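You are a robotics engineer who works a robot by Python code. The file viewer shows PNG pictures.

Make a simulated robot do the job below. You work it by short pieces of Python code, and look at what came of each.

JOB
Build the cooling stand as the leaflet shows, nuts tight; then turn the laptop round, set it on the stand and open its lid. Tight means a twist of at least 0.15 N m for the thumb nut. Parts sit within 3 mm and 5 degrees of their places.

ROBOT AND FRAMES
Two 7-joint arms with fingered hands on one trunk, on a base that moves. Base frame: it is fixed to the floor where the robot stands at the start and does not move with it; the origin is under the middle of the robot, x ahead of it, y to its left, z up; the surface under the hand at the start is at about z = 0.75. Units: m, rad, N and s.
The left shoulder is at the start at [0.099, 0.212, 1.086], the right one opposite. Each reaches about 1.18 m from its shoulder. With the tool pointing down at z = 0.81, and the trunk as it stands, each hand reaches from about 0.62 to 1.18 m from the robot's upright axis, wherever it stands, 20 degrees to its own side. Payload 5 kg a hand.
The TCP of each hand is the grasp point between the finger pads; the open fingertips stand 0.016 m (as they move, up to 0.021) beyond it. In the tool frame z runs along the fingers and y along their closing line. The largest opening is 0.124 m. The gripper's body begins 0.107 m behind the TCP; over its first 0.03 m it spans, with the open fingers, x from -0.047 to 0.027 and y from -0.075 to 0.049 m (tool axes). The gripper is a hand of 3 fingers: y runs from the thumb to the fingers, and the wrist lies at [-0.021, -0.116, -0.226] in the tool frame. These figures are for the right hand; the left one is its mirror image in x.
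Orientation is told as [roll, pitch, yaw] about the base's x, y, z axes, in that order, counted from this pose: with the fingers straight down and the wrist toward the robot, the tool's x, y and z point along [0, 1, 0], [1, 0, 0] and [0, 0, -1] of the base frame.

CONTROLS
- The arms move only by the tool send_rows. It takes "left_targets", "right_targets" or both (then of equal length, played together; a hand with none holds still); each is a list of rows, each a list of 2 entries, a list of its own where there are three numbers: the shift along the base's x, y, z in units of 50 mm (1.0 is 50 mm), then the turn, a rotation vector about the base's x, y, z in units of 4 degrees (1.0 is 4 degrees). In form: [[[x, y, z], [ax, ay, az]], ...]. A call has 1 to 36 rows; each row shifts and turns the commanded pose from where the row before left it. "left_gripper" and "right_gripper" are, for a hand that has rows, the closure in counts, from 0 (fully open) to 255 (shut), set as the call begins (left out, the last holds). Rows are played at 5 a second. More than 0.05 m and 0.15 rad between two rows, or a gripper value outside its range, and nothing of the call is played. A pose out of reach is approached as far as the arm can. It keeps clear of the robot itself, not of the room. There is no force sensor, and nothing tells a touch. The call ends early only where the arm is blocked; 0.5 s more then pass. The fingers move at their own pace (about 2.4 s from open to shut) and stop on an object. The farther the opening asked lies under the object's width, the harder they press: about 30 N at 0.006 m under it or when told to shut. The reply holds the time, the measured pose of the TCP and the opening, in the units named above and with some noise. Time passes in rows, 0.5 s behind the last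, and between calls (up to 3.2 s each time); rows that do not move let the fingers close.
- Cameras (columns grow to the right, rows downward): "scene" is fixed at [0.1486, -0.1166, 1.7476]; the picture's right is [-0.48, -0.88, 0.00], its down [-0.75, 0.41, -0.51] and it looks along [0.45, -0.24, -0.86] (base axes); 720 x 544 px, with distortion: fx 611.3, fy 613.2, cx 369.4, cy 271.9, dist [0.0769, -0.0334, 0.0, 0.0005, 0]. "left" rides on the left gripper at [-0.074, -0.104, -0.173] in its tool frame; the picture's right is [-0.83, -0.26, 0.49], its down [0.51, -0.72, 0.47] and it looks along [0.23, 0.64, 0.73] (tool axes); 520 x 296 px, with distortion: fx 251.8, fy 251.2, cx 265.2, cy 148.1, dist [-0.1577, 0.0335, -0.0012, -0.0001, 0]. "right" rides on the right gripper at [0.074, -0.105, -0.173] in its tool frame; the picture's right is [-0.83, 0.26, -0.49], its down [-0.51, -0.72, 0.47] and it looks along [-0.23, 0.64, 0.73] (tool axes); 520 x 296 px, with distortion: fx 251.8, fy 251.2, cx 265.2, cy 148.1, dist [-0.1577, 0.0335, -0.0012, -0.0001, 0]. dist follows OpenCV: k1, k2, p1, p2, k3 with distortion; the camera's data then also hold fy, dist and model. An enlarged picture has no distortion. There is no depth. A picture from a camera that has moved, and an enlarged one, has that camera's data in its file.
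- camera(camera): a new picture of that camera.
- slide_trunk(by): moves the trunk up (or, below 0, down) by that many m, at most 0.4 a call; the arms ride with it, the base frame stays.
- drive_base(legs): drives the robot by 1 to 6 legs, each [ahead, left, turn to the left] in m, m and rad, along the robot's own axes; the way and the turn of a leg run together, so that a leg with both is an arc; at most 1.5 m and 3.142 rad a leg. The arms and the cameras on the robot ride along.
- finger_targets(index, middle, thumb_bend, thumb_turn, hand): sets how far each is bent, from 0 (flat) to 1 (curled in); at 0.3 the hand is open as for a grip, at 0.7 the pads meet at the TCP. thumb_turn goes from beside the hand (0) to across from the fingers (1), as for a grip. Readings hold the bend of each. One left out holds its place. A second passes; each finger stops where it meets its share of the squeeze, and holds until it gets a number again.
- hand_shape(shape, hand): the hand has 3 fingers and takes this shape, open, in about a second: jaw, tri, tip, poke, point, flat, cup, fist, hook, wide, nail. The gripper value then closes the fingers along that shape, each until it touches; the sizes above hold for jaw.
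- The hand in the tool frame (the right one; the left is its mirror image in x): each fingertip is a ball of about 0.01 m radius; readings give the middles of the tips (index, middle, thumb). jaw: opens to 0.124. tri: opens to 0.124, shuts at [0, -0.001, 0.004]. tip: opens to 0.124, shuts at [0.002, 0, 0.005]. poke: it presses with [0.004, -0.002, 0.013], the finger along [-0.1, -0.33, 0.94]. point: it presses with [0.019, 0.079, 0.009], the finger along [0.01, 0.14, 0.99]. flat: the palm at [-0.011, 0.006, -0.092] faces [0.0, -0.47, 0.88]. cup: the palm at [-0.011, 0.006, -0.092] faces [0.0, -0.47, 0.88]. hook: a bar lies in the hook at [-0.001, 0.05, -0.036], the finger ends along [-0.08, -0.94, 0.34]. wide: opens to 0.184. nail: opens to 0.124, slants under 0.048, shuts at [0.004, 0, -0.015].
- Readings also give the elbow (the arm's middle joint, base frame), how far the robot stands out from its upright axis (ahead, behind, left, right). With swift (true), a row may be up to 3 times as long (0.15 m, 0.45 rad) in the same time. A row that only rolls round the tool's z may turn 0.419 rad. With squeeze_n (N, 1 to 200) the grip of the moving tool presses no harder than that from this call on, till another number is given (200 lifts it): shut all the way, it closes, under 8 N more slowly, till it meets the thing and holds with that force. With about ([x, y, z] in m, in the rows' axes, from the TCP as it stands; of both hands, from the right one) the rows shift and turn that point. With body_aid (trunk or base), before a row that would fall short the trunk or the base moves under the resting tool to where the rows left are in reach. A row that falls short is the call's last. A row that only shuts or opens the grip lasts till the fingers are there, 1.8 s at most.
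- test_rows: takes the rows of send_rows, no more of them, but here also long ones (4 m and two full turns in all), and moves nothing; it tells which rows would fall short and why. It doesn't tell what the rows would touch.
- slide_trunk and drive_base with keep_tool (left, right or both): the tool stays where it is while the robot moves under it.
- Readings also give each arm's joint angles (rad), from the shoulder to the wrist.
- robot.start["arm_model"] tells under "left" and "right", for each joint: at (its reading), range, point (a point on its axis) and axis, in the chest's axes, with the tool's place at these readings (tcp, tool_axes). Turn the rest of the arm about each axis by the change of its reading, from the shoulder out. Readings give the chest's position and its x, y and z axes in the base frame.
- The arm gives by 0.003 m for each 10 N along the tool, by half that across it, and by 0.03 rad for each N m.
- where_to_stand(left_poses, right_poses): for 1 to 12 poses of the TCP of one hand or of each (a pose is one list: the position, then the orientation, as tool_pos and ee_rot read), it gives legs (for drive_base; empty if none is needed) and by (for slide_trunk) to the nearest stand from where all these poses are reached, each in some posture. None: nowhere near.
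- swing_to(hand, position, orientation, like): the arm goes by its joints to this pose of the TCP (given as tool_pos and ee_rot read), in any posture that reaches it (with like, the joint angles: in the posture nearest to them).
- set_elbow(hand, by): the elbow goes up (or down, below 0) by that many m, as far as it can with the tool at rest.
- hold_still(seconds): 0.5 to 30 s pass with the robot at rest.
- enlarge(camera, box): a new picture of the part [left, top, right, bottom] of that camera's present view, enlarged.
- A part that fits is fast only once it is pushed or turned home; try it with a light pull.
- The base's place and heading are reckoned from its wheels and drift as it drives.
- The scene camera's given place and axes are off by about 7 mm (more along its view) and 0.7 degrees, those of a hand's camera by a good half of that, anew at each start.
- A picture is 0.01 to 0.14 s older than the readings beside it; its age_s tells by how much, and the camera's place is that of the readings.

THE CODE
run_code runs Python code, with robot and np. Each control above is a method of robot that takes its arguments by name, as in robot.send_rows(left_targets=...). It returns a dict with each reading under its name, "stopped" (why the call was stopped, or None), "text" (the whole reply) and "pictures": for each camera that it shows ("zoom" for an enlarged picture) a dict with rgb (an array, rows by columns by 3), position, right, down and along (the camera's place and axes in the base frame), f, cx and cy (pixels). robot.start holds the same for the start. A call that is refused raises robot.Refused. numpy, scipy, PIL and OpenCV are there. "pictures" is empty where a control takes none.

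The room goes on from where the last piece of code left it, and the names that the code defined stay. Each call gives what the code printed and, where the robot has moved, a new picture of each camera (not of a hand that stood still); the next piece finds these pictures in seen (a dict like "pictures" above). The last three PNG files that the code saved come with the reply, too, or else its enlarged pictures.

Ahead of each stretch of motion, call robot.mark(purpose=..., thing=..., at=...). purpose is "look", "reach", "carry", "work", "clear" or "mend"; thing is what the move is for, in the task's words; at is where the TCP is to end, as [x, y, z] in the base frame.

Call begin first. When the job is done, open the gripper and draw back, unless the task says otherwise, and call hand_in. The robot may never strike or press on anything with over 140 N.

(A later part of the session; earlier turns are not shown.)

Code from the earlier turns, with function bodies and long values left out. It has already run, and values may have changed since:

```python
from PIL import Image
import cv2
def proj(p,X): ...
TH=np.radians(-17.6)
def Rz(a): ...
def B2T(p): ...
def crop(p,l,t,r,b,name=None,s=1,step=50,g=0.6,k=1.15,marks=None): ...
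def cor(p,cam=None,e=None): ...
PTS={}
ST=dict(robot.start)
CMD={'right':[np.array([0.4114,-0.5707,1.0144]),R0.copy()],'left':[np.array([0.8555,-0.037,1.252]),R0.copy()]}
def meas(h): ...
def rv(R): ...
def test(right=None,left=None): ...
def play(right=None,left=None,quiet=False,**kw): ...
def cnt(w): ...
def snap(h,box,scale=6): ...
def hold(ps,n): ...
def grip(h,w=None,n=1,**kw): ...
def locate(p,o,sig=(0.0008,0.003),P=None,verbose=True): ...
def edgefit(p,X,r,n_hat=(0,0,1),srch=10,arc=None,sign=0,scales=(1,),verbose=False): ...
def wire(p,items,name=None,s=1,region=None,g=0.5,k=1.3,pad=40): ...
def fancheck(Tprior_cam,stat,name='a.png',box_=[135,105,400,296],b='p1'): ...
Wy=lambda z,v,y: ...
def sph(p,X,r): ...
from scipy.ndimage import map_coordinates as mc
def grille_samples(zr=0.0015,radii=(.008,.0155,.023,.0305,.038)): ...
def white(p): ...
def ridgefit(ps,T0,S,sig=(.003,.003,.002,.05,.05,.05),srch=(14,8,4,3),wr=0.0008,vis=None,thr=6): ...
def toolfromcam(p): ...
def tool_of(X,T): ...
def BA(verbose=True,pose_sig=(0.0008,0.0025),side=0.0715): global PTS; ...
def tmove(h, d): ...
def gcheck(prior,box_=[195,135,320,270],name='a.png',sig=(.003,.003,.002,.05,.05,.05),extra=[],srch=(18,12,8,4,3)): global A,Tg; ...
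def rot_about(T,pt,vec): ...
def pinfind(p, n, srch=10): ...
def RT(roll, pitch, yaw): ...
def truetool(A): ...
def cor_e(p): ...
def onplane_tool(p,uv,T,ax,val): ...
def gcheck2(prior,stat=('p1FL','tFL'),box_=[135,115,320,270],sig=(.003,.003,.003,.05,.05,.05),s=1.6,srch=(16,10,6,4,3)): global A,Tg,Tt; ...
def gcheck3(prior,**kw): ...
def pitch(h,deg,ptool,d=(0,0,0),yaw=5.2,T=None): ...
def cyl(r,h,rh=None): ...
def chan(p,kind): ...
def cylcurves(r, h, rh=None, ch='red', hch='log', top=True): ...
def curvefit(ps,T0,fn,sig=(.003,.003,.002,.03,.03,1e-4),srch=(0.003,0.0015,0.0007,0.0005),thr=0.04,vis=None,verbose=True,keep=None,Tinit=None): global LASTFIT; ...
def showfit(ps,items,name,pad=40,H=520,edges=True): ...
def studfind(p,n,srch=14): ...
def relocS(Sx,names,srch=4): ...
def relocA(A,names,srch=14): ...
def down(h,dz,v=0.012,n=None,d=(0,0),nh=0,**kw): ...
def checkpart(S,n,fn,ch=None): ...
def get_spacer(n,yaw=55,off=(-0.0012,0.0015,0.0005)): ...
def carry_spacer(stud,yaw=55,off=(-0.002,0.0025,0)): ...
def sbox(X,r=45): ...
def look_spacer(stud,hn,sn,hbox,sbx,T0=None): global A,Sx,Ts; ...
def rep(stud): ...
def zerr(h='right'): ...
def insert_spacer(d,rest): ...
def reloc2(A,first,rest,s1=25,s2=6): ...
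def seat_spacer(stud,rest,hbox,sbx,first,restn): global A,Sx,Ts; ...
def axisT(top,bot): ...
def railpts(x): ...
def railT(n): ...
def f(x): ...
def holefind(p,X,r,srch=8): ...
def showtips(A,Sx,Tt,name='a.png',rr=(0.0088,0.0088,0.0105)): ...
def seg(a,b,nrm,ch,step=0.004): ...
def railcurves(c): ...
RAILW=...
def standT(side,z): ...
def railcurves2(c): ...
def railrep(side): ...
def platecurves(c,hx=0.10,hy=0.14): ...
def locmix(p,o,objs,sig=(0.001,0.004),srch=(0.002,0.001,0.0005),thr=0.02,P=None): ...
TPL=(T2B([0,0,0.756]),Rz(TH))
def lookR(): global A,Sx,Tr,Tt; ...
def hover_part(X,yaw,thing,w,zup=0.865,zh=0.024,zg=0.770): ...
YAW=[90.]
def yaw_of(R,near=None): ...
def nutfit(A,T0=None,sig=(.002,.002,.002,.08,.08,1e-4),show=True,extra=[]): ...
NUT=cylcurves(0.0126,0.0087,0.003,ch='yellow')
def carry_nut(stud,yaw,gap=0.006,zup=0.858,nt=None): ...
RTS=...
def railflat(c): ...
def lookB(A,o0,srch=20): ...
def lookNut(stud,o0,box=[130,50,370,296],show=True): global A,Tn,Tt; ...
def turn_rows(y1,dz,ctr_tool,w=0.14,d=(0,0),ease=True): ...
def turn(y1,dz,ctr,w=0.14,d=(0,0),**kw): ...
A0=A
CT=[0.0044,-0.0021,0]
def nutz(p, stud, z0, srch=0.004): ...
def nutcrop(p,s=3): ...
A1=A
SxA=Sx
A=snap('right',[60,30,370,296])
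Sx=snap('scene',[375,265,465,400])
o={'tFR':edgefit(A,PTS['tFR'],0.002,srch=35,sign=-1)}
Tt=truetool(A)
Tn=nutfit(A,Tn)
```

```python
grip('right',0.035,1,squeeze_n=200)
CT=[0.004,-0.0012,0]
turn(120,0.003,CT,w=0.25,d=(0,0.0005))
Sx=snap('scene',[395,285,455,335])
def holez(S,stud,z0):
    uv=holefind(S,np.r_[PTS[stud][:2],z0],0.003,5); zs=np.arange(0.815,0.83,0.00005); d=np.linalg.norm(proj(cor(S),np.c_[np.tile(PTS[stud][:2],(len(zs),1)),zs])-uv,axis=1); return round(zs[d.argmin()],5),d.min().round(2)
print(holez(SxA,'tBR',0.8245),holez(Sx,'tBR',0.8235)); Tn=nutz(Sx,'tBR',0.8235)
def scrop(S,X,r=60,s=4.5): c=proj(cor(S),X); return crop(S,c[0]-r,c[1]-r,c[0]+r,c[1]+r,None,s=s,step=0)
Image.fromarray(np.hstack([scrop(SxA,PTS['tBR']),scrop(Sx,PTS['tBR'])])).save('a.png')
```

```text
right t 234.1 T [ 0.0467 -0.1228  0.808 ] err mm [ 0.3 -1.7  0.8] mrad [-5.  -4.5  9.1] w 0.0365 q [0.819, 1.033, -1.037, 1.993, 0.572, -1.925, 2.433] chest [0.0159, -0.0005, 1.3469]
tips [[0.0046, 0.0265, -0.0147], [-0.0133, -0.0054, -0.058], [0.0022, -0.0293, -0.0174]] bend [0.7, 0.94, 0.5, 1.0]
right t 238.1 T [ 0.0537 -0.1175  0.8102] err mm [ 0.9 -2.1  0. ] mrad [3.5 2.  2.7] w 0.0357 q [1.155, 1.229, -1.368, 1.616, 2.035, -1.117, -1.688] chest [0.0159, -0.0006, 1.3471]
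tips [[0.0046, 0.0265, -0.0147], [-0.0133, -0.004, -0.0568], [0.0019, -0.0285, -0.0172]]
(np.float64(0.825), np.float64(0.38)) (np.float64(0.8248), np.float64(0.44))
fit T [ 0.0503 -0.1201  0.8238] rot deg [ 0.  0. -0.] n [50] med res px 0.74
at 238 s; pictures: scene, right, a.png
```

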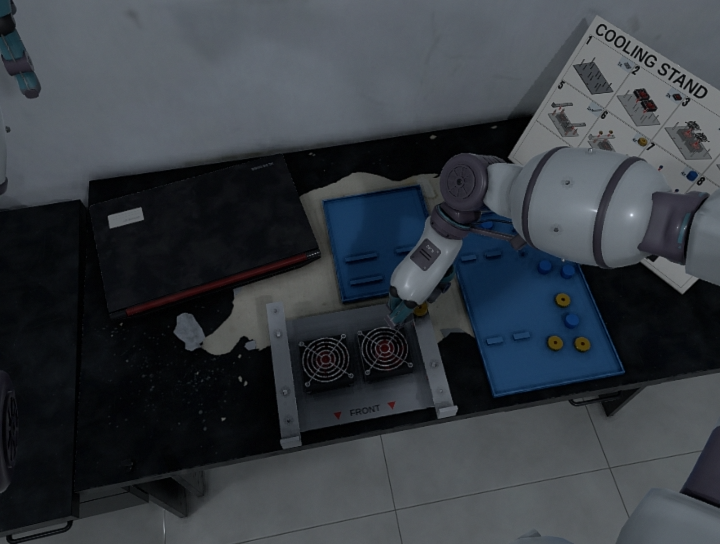

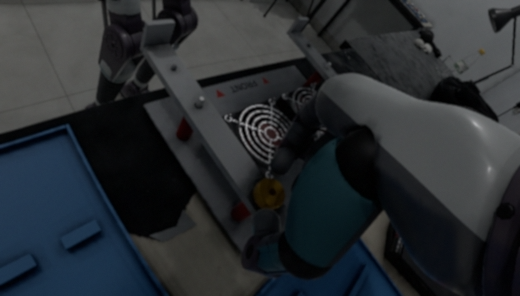

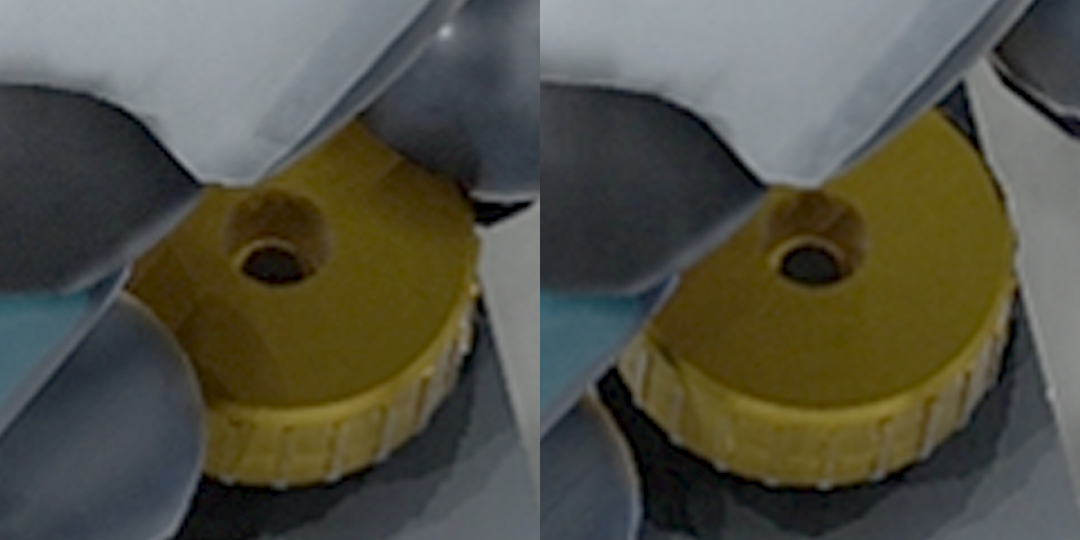

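```python
SxB=Sx
turn(232,-0.0035,CT,w=0.25)
grip('right',None,1,squeeze_n=9)
A0=snap('right',[225,160,310,225])
turn(120,-0.0003,CT,w=0.22)
A1=snap('right',[225,160,310,225]); SxC=snap('scene',[395,285,455,335])
Image.fromarray(np.hstack([scrop(SxB,PTS['tBR']),scrop(SxC,PTS['tBR'])])).save('a.png')
Image.fromarray(np.hstack([nutcrop(A0,2.5),nutcrop(A1,2.5)])).save('b.png')
print(holez(SxC,'tBR',0.8235)); Tn=nutz(SxC,'tBR',0.8235)
```

```text
right t 240.5 T [ 0.0457 -0.1196  0.8074] err mm [-0.3 -2.7  0.7] mrad [-2.4  1.8  7.1] w 0.0357 q [1.372, 0.998, -1.616, 1.731, 1.356, -1.824, -2.951] chest [0.0163, -0.0003, 1.3456]
tips [[0.0046, 0.0265, -0.0147], [-0.0133, -0.004, -0.0568], [0.0019, -0.0285, -0.0172]]
right t 242.4 T [ 0.0457 -0.1194  0.8077] err mm [-0.3 -2.5  1. ] mrad [-3.2  2.5  4.1] w 0.0192 q [1.372, 0.998, -1.616, 1.731, 1.356, -1.824, -2.95] chest [0.0161, -0.0002, 1.3456]
tips [[0.005, 0.0184, -0.0148], [-0.013, -0.0046, -0.0675], [0.0027, -0.0226, -0.0169]] bend [0.73, 0.98, 0.5, 1.0]
right t 244.8 T [ 0.0524 -0.1161  0.8087] err mm [-0.4 -0.7  2.3] mrad [-3.   5.2 -0.3] w 0.0188 q [1.147, 1.225, -1.351, 1.618, 2.025, -1.121, -1.676] chest [0.0164, -0.0, 1.3452]
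tips [[0.0051, 0.0174, -0.014], [-0.013, -0.0041, -0.0699], [0.0031, -0.0221, -0.018]]
(np.float64(0.82445), np.float64(0.27))
fit T [ 0.0503 -0.1201  0.8238] rot deg [-0.  0.  0.] n [32] med res px 0.75
at 245 s; pictures: scene, right, a.png, b.png
```

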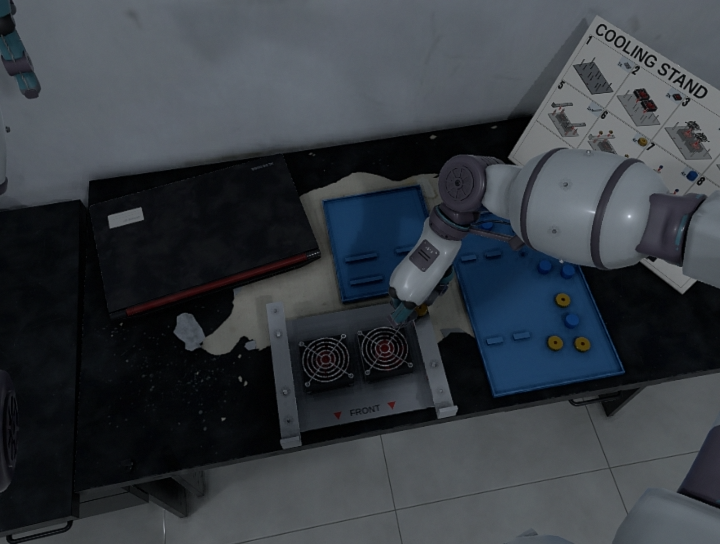

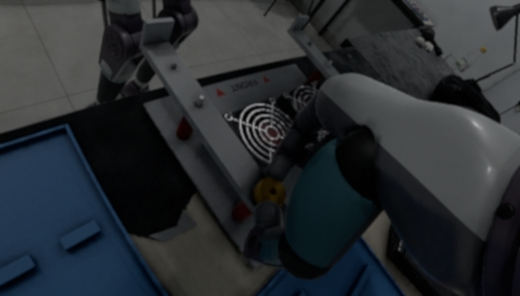

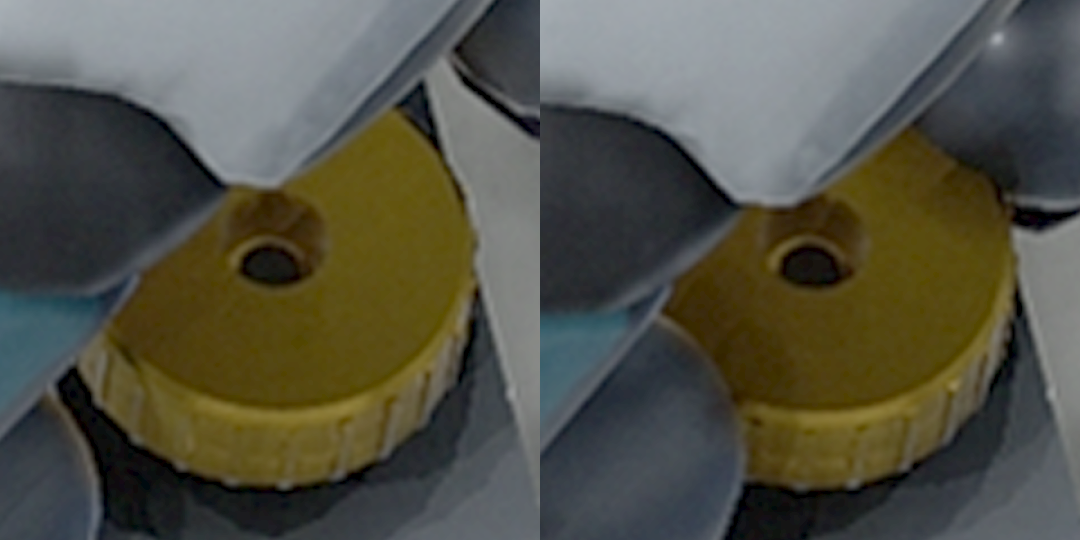

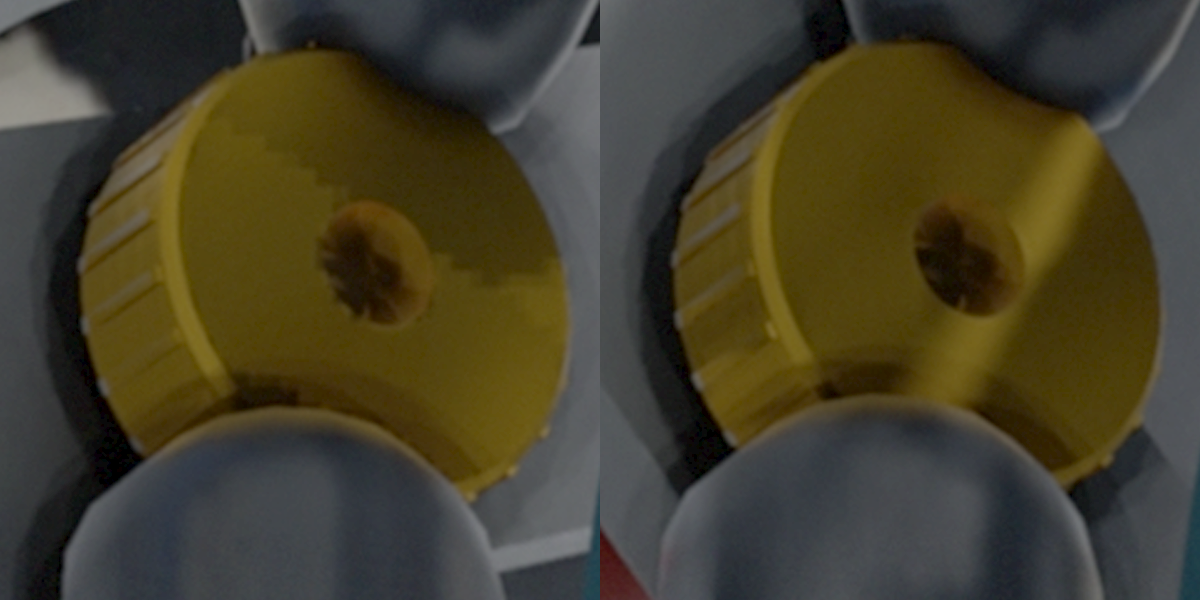

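```python
def edgeprof(S,stud):
    # lower outline and top rim of the nut along the line toward the camera, as heights
    q=cor(S); c=q['position']-PTS[stud]; az=np.arctan2(c[1],c[0]); zs=np.arange(0.806,0.830,0.0001); out=[]
    g=chan(S,'log')
    for a in az+np.radians(np.arange(-25,40,1.0)):
        uv=proj(q,np.c_[np.tile(PTS[stud][:2]+0.0125*np.array([np.cos(a),np.sin(a)]),(len(zs),1)),zs]); out.append(mc(g,[uv[:,1],uv[:,0]],order=1))
    m=np.mean(out,0); d=np.gradient(m); lo=zs[:130][d[:130].argmax()]
    return round(lo,5)
print([edgeprof(S,'tBR') for S in (SxA,SxB,SxC)])
turn(-75,-0.0003,CT,w=0.22)
A2=snap('right',[225,160,310,225])
Image.fromarray(np.hstack([nutcrop(A1,2.5),nutcrop(A2,2.5)])).save('b.png')
```

```text
[np.float64(0.8155), np.float64(0.8149), np.float64(0.8146)]
right t 249.1 T [ 0.0459 -0.1237  0.8072] err mm [-0.5 -3.1  1.1] mrad [-0.2 -3.2  6.1] w 0.0174 q [0.838, 1.042, -1.063, 1.993, 0.585, -1.913, 2.445] chest [0.0159, -0.0002, 1.3465]
tips [[0.0058, 0.0163, -0.0146], [-0.0125, -0.0032, -0.0698], [0.0017, -0.0229, -0.0154]]
at 249 s; pictures: scene, right, b.png
```

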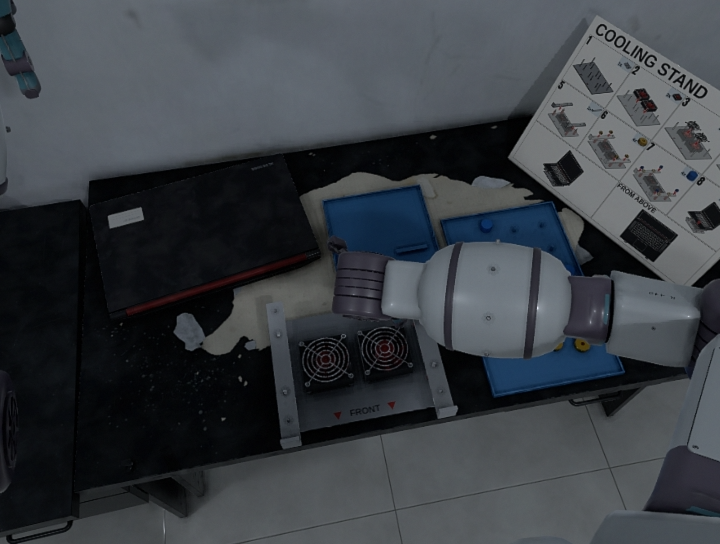

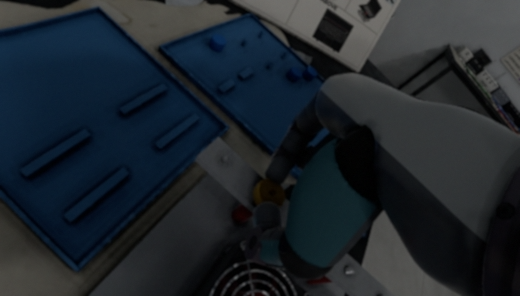

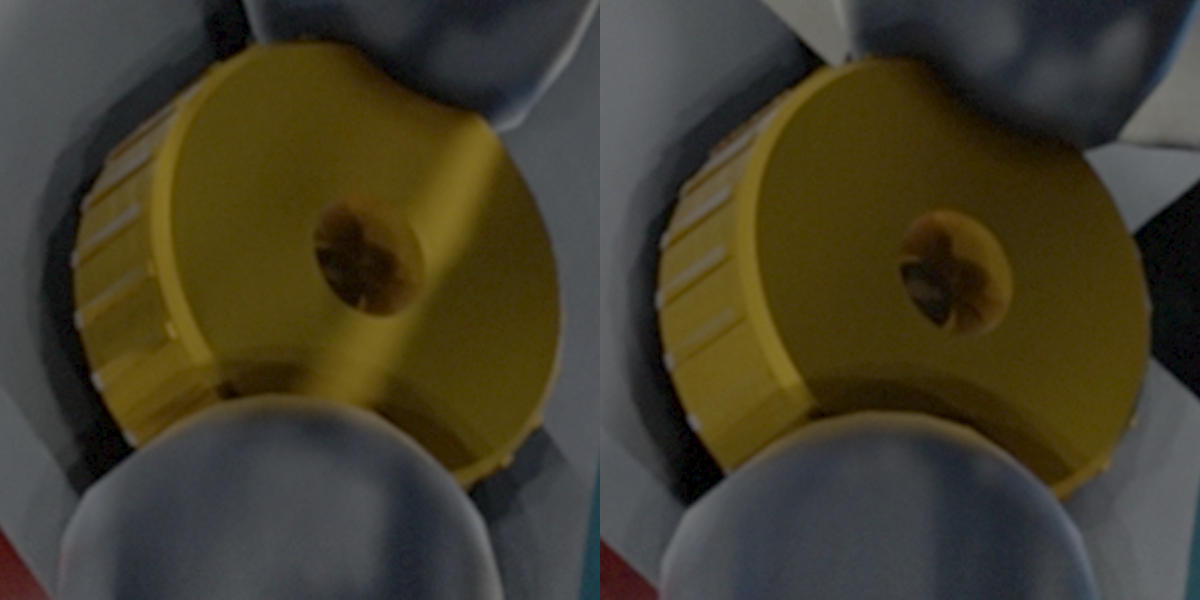

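```python
CT=[0.0041,-0.0016,0]
def windback(y1,dz=0,bump=0.005,w=0.3,d=(0,0)):
    grip('right',0.035,1,squeeze_n=200,quiet=True)
    ps=turn_rows(y1,dz,CT,w,d); n=len(ps); f=np.minimum(np.minimum(np.arange(1,n+1)/2,np.arange(n-1,-1,-1)/3),1)
    ps=[(p+[0,0,bump*k],R) for (p,R),k in zip(ps,f)]
    play(hold(ps,0)); YAW[0]=y1
NB=[225,160,310,225]
def stroke(y0=232,y1=-78,dz=0,sq=9,dz0=0,d=(0,0),w=0.26):
    windback(y0,dz0,d=d)
    grip('right',None,1,squeeze_n=sq,quiet=True); a=snap('right',NB)
    turn(y1,dz,CT,w=w); b=snap('right',NB)
    return np.hstack([nutcrop(a,1.6),nutcrop(b,1.6)])
ims=[stroke(),stroke()]
Image.fromarray(np.vstack(ims)).save('a.png')
```

```text
tips [[0.0042, 0.0268, -0.0145], [-0.0129, -0.0039, -0.0583], [0.0019, -0.0284, -0.0152]] bend [0.7, 0.94, 0.5, 1.0]
Traceback (most recent call last):
  File "code167", line 14, in <module>
    ims=[stroke(),stroke()]
         ~~~~~~^^
  File "code167", line 10, in stroke
    windback(y0,dz0,d=d)
    ~~~~~~~~^^^^^^^^^^^^
  File "code167", line 7, in windback
    play(hold(ps,0)); YAW[0]=y1
    ~~~~^^^^^^^^^^^^
  File "code17", line 48, in play
    r=upd(robot.send_rows(**kw))
          ~~~~~~~~~~~~~~~^^^^^^
Refused: row 2 steps farther than a row can; nothing moved
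at 251 s; pictures: scene, right
```

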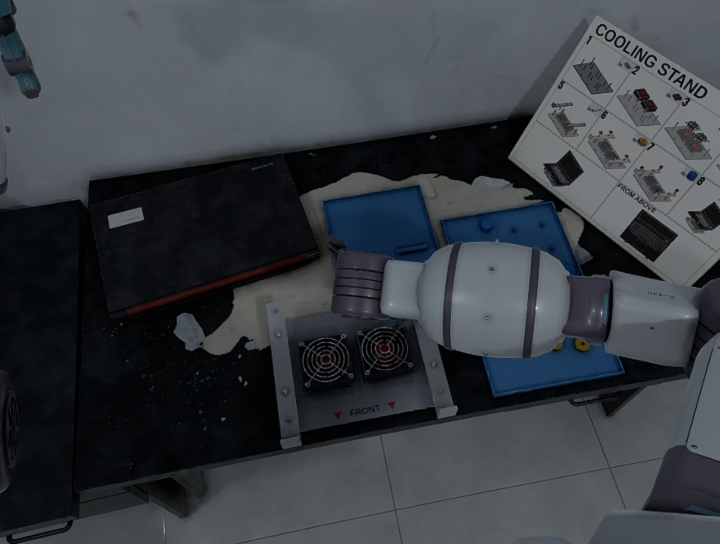

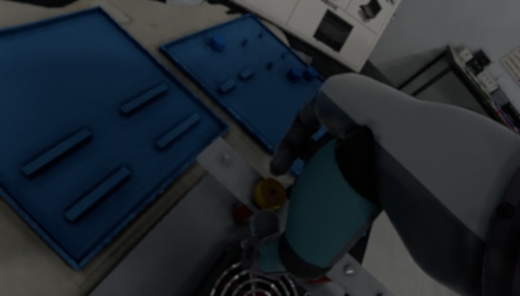

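```python
def back_rows(y1,dz=0,bump=0.005,w=0.25,d=(0,0)):
    P0,Rn=CMD['right']; y0=yaw_of(Rn); C=P0+Rn@np.array(CT); a=np.radians(y1-y0); sg=np.sign(a)
    n=int(np.ceil((abs(a)-0.31)/w)); an=np.cumsum([0.1]+[(abs(a)-0.31)/n]*n+[0.14,0.07])*sg
    D=Rz(TH)@[d[0],d[1],dz]; zz=[bump]*(n+1)+[bump*0.4,0]; ff=[0]*(n+1)+[0.6,1]
    return [(C+[0,0,z]+f*D-Rz(t)@Rn@np.array(CT),Rz(t)@Rn) for t,z,f in zip(an,zz,ff)]
def windback(y1,dz=0,bump=0.005,w=0.25,d=(0,0)):
    if ST['right_grip_width']<0.03: play([tuple(CMD['right'])],quiet=True,right_gripper=cnt(0.035),squeeze_n=200)
    play(back_rows(y1,dz,bump,w,d)); YAW[0]=y1
def stroke(y0=232,y1=-78,dz=0,sq=9,dz0=0,d=(0,0),w=0.24):
    windback(y0,dz0,d=d)
    play([tuple(CMD['right'])],quiet=True,right_gripper=255,squeeze_n=sq); a=snap('right',NB)
    turn(y1,dz,CT,w=w); b=snap('right',NB)
    return np.hstack([nutcrop(a,1.6),nutcrop(b,1.6)])
ims=[stroke(),stroke()]
Image.fromarray(np.vstack(ims)).save('a.png')
```

```text
right t 256.1 T [ 0.0451 -0.1186  0.8068] err mm [-0.6 -1.9  0.7] mrad [-4.3  5.9  0.1] w 0.0352 q [1.4, 0.991, -1.663, 1.724, 1.375, -1.806, -2.946] chest [0.0143, 0.001, 1.3471]
right t 263.5 T [ 0.0462 -0.1229  0.8072] err mm [-0.1 -2.5  1.1] mrad [ 2.  -4.7  1.4] w 0.0166 q [0.888, 1.044, -1.115, 1.979, 0.637, -1.918, 2.515] chest [0.016, -0.0002, 1.3461]
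tips [[0.0044, 0.017, -0.0132], [-0.0127, -0.003, -0.0708], [0.003, -0.0224, -0.0172]]
right t 270.7 T [ 0.0459 -0.119   0.808 ] err mm [ 0.2 -2.3  1.9] mrad [-2.9  6.1  3.1] w 0.0352 q [1.503, 0.988, -1.792, 1.73, 1.424, -1.749, -2.936] chest [0.0173, 0.0006, 1.3467]
right t 278.0 T [ 0.0465 -0.1222  0.8069] err mm [ 0.2 -1.8  0.8] mrad [-5.7 -2.2 -0.5] w 0.0183 q [0.995, 1.061, -1.255, 1.976, 0.686, -1.888, 2.571] chest [0.0151, 0.0, 1.3461]
tips [[0.0045, 0.0171, -0.0146], [-0.0132, -0.0039, -0.0707], [0.0023, -0.0223, -0.017]]
at 278 s; pictures: scene, right, a.png
```

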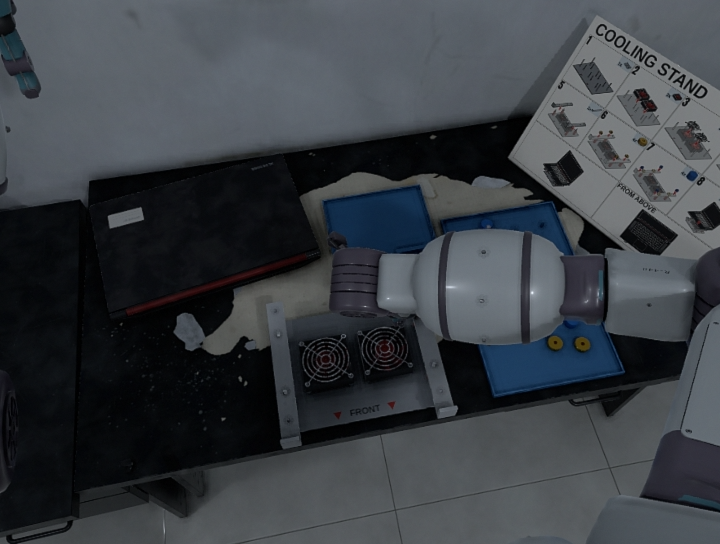

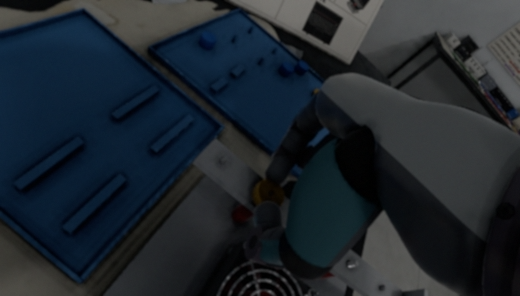

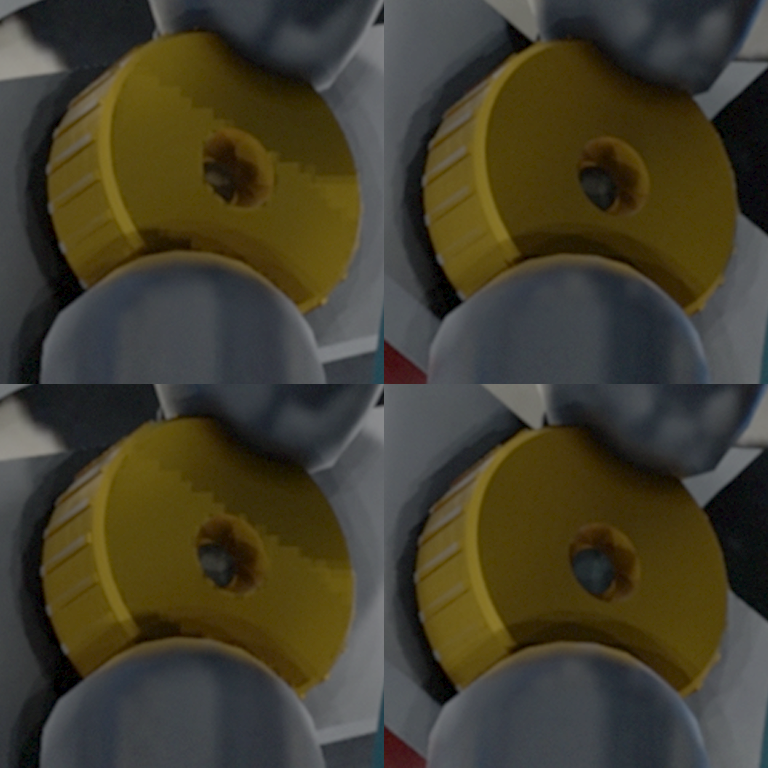

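```python
ims=[stroke(sq=20,dz0=-0.0005)]
Image.fromarray(np.vstack(ims)).save('a.png')
A=snap('right',[170,110,375,296])
o={'tFR':edgefit(A,PTS['tFR'],0.002,srch=35,sign=-1)}; locate(A,o,sig=(0.0015,0.004))
locmix(A,o,[(RTS['R'],railflat),(TPL,platecurves)],sig=(0.0015,0.004)); Tt=truetool(A); print(B2T(Tt[0]))
Tn=nutz(A,'tBR',0.821); print(1000*tool_of(Tn[0],Tt))
wire(A,[(RTS['R'],RAILW,(0,255,0)),(Tn,cyl(0.0126,0.0087,0.003),(255,0,0)),((PTS['tFR'],Rz(TH)),cyl(0.003,0.01,0.002),(255,255,0))],'b.png',s=0.8,region=[0,100,1400,1300])
```

```text
right t 285.2 T [ 0.0453 -0.1181  0.8063] err mm [-0.4 -1.4  0.7] mrad [0.3 3.6 2.1] w 0.0354 q [1.534, 0.983, -1.841, 1.73, 1.438, -1.723, -2.932] chest [0.0153, -0.0001, 1.346]
right t 292.6 T [ 0.0464 -0.1227  0.8068] err mm [ 0.2 -2.3  1.2] mrad [-3.4 -7.9  5.5] w 0.0171 q [1.042, 1.07, -1.312, 1.981, 0.703, -1.868, 2.587] chest [0.0151, 0.0, 1.346]
tips [[0.0051, 0.0163, -0.0155], [-0.0117, -0.0033, -0.071], [0.0035, -0.0211, -0.0167]]
view e [ 0.0006 -0.0002 -0.0002  0.0001  0.001  -0.0005] res px {'tFR': 0.0}
e [ 0.0011  0.0004  0.001  -0.0004  0.0005 -0.0019] n 40 med px 0.42 pts [ 0.1 -0.1]
[ 0.0457 -0.1237  0.8062]
fit T [ 0.0502 -0.1201  0.8211] rot deg [-0. -0. -0.] n [54] med res px 0.77
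[  5.2535  -2.4752 -14.8743]
at 293 s; pictures: scene, a.png, b.png
```

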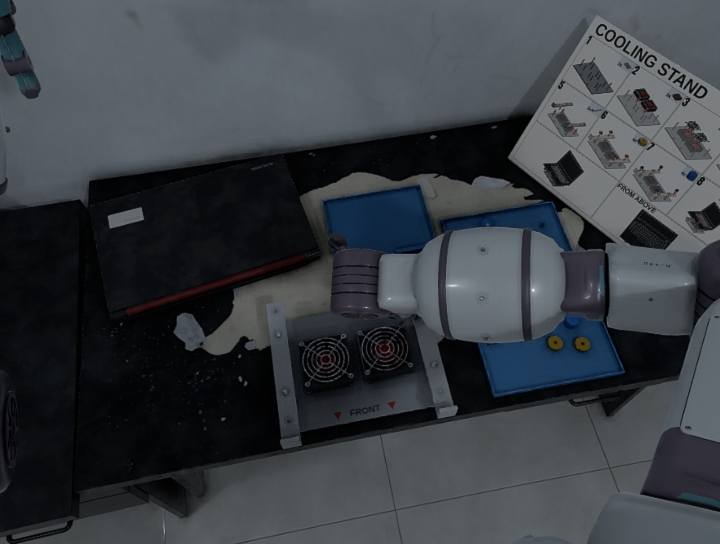

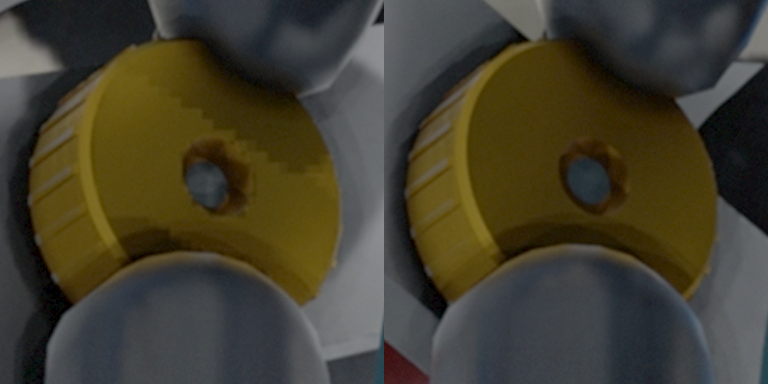

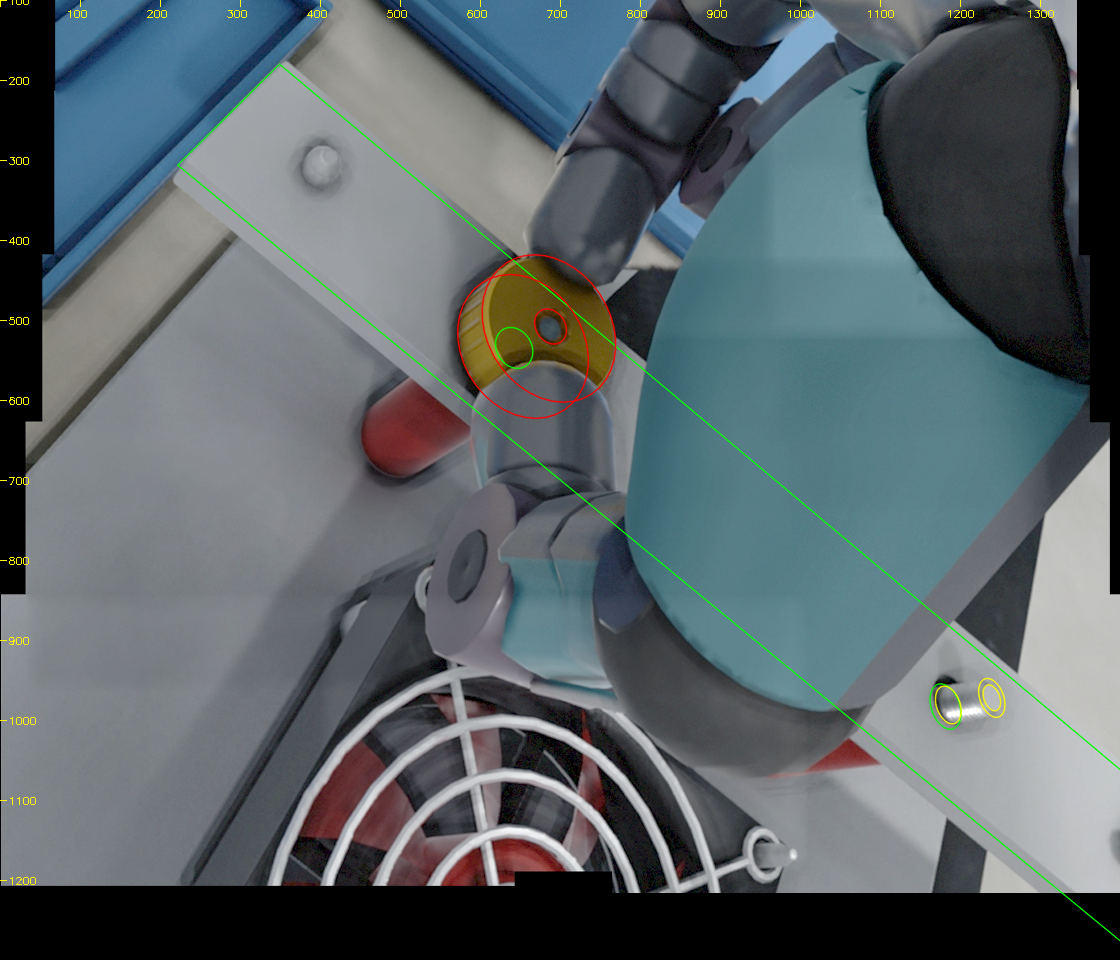

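```python
def phase(p,show=False):
    Tt=truetool(p)
    Tn=curvefit([p],(Tt[0]+Tt[1]@[0.0046,-0.0022,-0.0145],Tt[1]@np.diag([1,-1,-1])),NUT,sig=(.003,.003,.0005,1e-3,1e-3,1e-4),srch=(0.002,0.001,0.0005),thr=0.03,verbose=False)
    a=np.radians(np.arange(-12,52,0.5)); g=cv2.GaussianBlur(p['rgb'].astype(np.float32).sum(2),(0,0),0.8); m=0
    for z in (-0.003,-0.004,-0.005,-0.006):
        uv=proj(cor(p),Tn[0]+np.c_[0.0125*np.cos(a),0.0125*np.sin(a),0*a+z]@Tn[1].T); m=m+np.log(mc(g,[uv[:,1],uv[:,0]],order=1))
    from scipy.ndimage import gaussian_filter1d as gf
    m=np.abs(gf(m,1,order=1)); m=(m-gf(m,20))*np.hanning(len(m)); c=(m*np.exp(24j*a)).sum()
    return round(np.degrees(np.angle(c))/24,1),round(abs(c),2),(1000*tool_of(Tn[0],Tt)).round(1)
print([phase(p) for p in (A0,A1,A2)])
windback(232,-0.0003)
play([tuple(CMD['right'])],quiet=True,right_gripper=255,squeeze_n=20); a=snap('right',NB); print(phase(a)); PH=[a]
turn(40,0,CT,w=0.22); b=snap('right',NB); print(phase(b)); PH.append(b)
Image.fromarray(np.hstack([nutcrop(p,1.6) for p in PH])).save('a.png')
```

```text
[(np.float64(0.7), np.float64(4.3), array([  3. ,  -0.9, -15.1])), (np.float64(0.6), np.float64(3.33), array([  3.4,  -0.4, -14.8])), (np.float64(-7.5), np.float64(3.93), array([  4. ,  -1.9, -14.8]))]
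right t 299.8 T [ 0.0453 -0.119   0.806 ] err mm [-0.3 -2.2  0.7] mrad [-3.7  6.7  5.1] w 0.036 q [1.564, 0.974, -1.883, 1.726, 1.456, -1.71, -2.934] chest [0.0156, 0.0001, 1.3474]
(np.float64(-3.5), np.float64(4.33), array([  4.2,  -1.9, -14. ]))
right t 305.4 T [ 0.0548 -0.123   0.8079] err mm [ 1.  -2.9  2.6] mrad [ 6.9 -2.  10. ] w 0.017 q [1.248, 1.44, -1.655, 1.99, 0.764, -0.4, 0.604] chest [0.0159, -0.001, 1.3456]
tips [[0.0053, 0.0167, -0.015], [-0.0122, -0.0038, -0.0707], [-0.0005, -0.0213, -0.0187]]
(np.float64(-0.1), np.float64(4.05), array([  4.6,  -3.1, -14.1]))
at 305 s; pictures: scene, right, a.png
```

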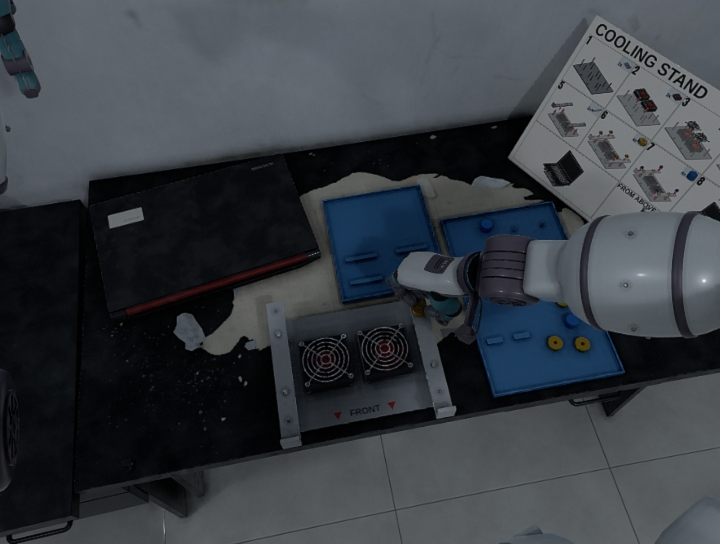

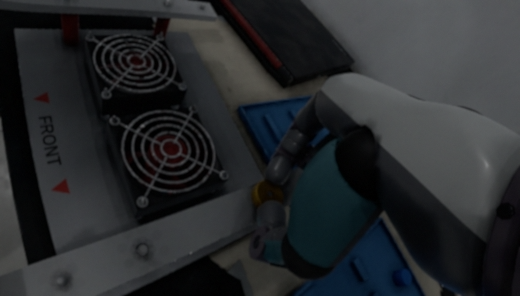

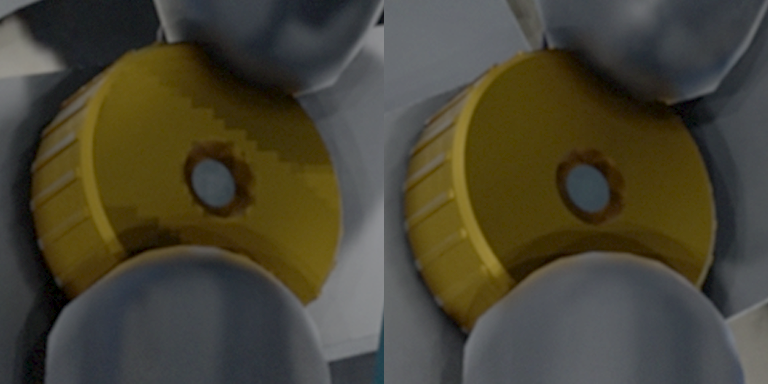

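```python
def platecheck(box=[255,290,460,445]):
    S=snap('scene',box); T=curvefit([S],TPL,platecurves,sig=(.003,.003,1e-4,1e-4,1e-4,.03),thr=0.02,srch=(0.003,0.002,0.001,0.0005)); return S,T
S9,Tp=platecheck(); print(edgeprof(S9,'tBR'))
for y in (34,22):
    turn(y,0,CT,w=0.12); b=snap('right',NB); print(phase(b)); PH.append(b)
Image.fromarray(np.hstack([nutcrop(p,1.5) for p in PH])).save('a.png')
S9,Tp=platecheck()
```

```text
fit T [-0.0001  0.0003  0.756 ] rot deg [-0.   -0.    0.03] n [141] med res px 0.36
0.8136
right t 306.2 T [ 0.0544 -0.1222  0.8088] err mm [ 0.9 -1.7  3.5] mrad [ 7.  -4.9  7.7] w 0.0171 q [1.199, 1.44, -1.611, 2.016, 0.597, -0.459, 0.841] chest [0.0157, -0.0012, 1.3455]
tips [[0.0053, 0.0167, -0.015], [-0.0122, -0.0038, -0.0707], [0.001, -0.0211, -0.0181]]
(np.float64(0.6), np.float64(3.97), array([  5. ,  -3.2, -14.1]))
right t 307.3 T [ 0.054  -0.1242  0.8079] err mm [ 1.1 -3.   2.6] mrad [ 5.6 -3.1  8.1] w 0.0165 q [1.136, 1.431, -1.553, 2.061, 0.408, -0.613, 1.175] chest [0.0158, -0.0013, 1.3455]
tips [[0.0053, 0.0167, -0.015], [-0.0122, -0.0038, -0.0707], [-0.0002, -0.021, -0.017]]
(np.float64(5.8), np.float64(3.98), array([  5.3,  -3.3, -14. ]))
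fit T [-0.0001  0.0003  0.756 ] rot deg [-0.   -0.    0.02] n [145] med res px 0.37
at 307 s; pictures: scene, right, a.png
```

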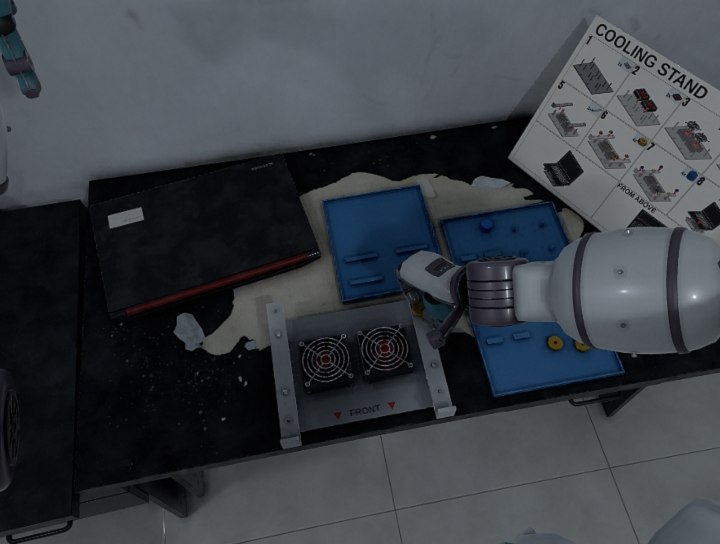

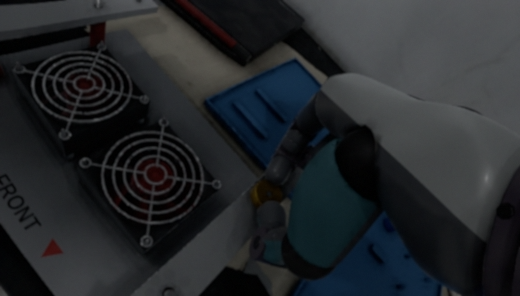

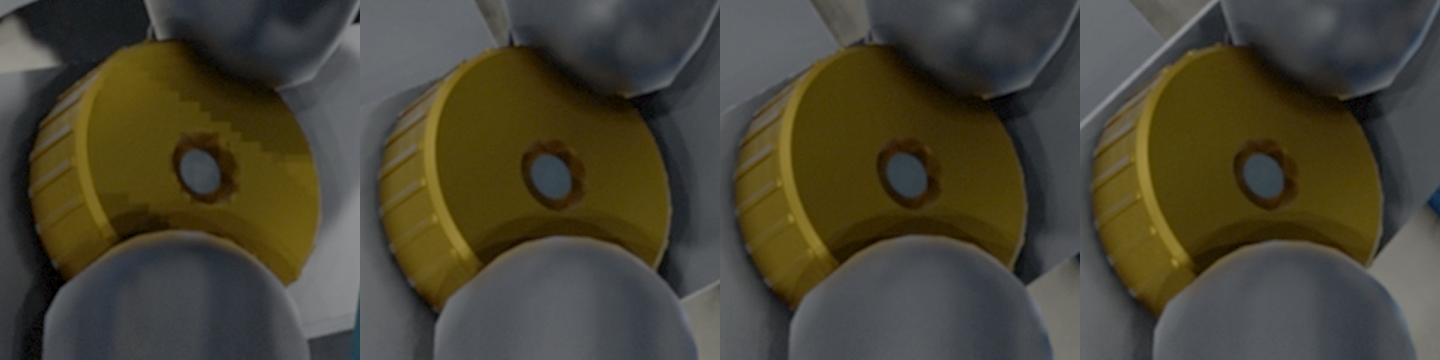

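```python
for y in (10,-2):
    turn(y,0,CT,w=0.12); b=snap('right',NB); print(phase(b)); PH.append(b)
Image.fromarray(np.hstack([nutcrop(p,1.5) for p in PH[-4:]])).save('a.png')
S9,Tp=platecheck()
```

```text
right t 308.3 T [ 0.0523 -0.1263  0.8081] err mm [ 0.1 -4.6  2.8] mrad [ 4.4 -7.3  6.6] w 0.0167 q [1.094, 1.41, -1.518, 2.098, 0.318, -0.791, 1.419] chest [0.0173, -0.0005, 1.3451]
tips [[0.0053, 0.0167, -0.015], [-0.0122, -0.0038, -0.0707], [0.0016, -0.0214, -0.0171]]
(np.float64(2.3), np.float64(3.92), array([  7.6,  -3.3, -14.2]))
right t 309.1 T [ 0.0515 -0.127   0.8077] err mm [ 0.2 -4.8  2.4] mrad [ 3.9 -2.1  6. ] w 0.0159 q [1.07, 1.379, -1.489, 2.122, 0.302, -0.974, 1.602] chest [0.0172, -0.0006, 1.3451]
tips [[0.0065, 0.0155, -0.0147], [-0.0122, -0.0038, -0.0707], [0.001, -0.0221, -0.017]]
(np.float64(-0.8), np.float64(3.74), array([  8.1,  -3.3, -14.3]))
fit T [-0.0001  0.0003  0.756 ] rot deg [ 0.   -0.    0.03] n [149] med res px 0.39
at 309 s; pictures: scene, right, a.png
```

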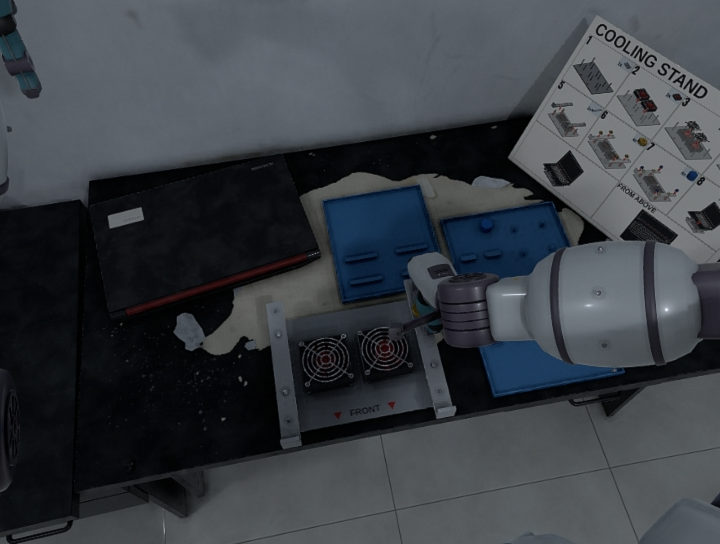

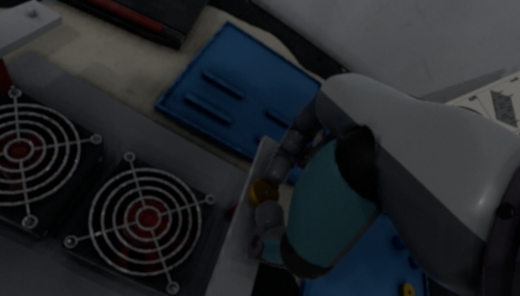

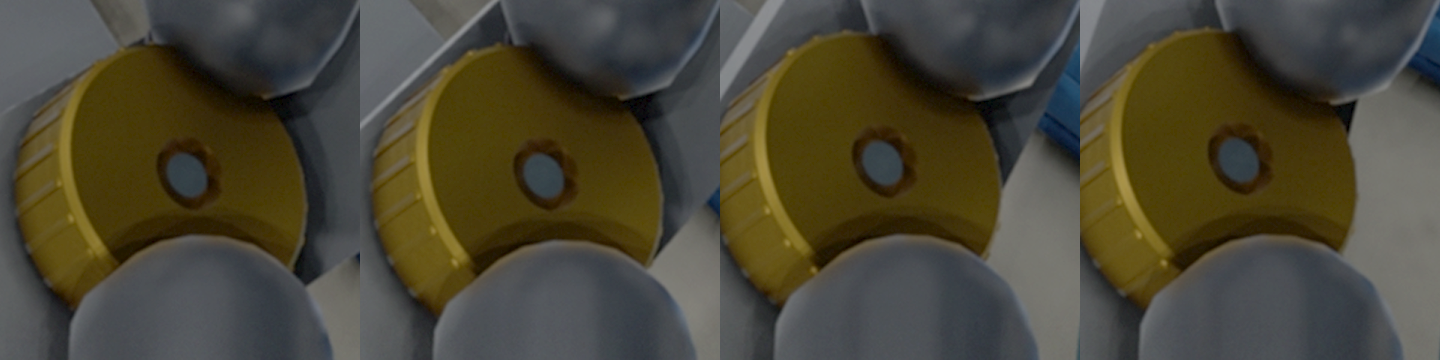

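```python
def relrot(a,b,box=None):
    # motion of the hand camera between two sharp pictures, from the background (tracked points, depth from planes)
    ga,gb=[cv2.createCLAHE(2,(4,4)).apply(cv2.cvtColor(p['rgb'],cv2.COLOR_RGB2GRAY)) for p in (a,b)]
    return ga,gb
def fullloc(p,names,side,e0=None):
    if e0 is not None: p['e']=e0.copy()
    o={n:(pinfind(p,n,s) if n[0]=='p' else studfind(p,n,s)) for n,s in names}
    locate(p,o,sig=(0.003,0.008),verbose=False); o={n:(pinfind(p,n,4) if n[0]=='p' else studfind(p,n,4)) for n in o}; locate(p,o,sig=(0.003,0.008))
    return truetool(p)
BX=[60,60,300,296]
Ab=snap('right',BX); m0=meas('right')
play([tuple(CMD['right'])]*2,right_gripper=cnt(0.035),squeeze_n=200)
Aa=snap('right',BX); m1=meas('right')
crop(Aa,0,0,Aa['rgb'].shape[1],Aa['rgb'].shape[0],'a.png',s=0.55,step=100,marks=[proj(cor(Aa),PTS[n]) for n in PTS if n[0]=='p'])
print('reading change',1000*Rz(TH).T@(m1[0]-m0[0]),1000*Rz(TH).T@rv(m1[1]@m0[1].T))
```

```text
right t 310.8 T [ 0.0509 -0.124   0.8063] err mm [-0.4 -1.9  1. ] mrad [-1.2 -6.   8. ] w 0.0371 q [1.068, 1.37, -1.491, 2.124, 0.293, -0.986, 1.607] chest [0.0165, -0.0005, 1.3438]
reading change [-0.6179  2.951  -1.4   ] [-5.1096 -3.8589  1.98  ]
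at 311 s; pictures: scene, right, a.png
```

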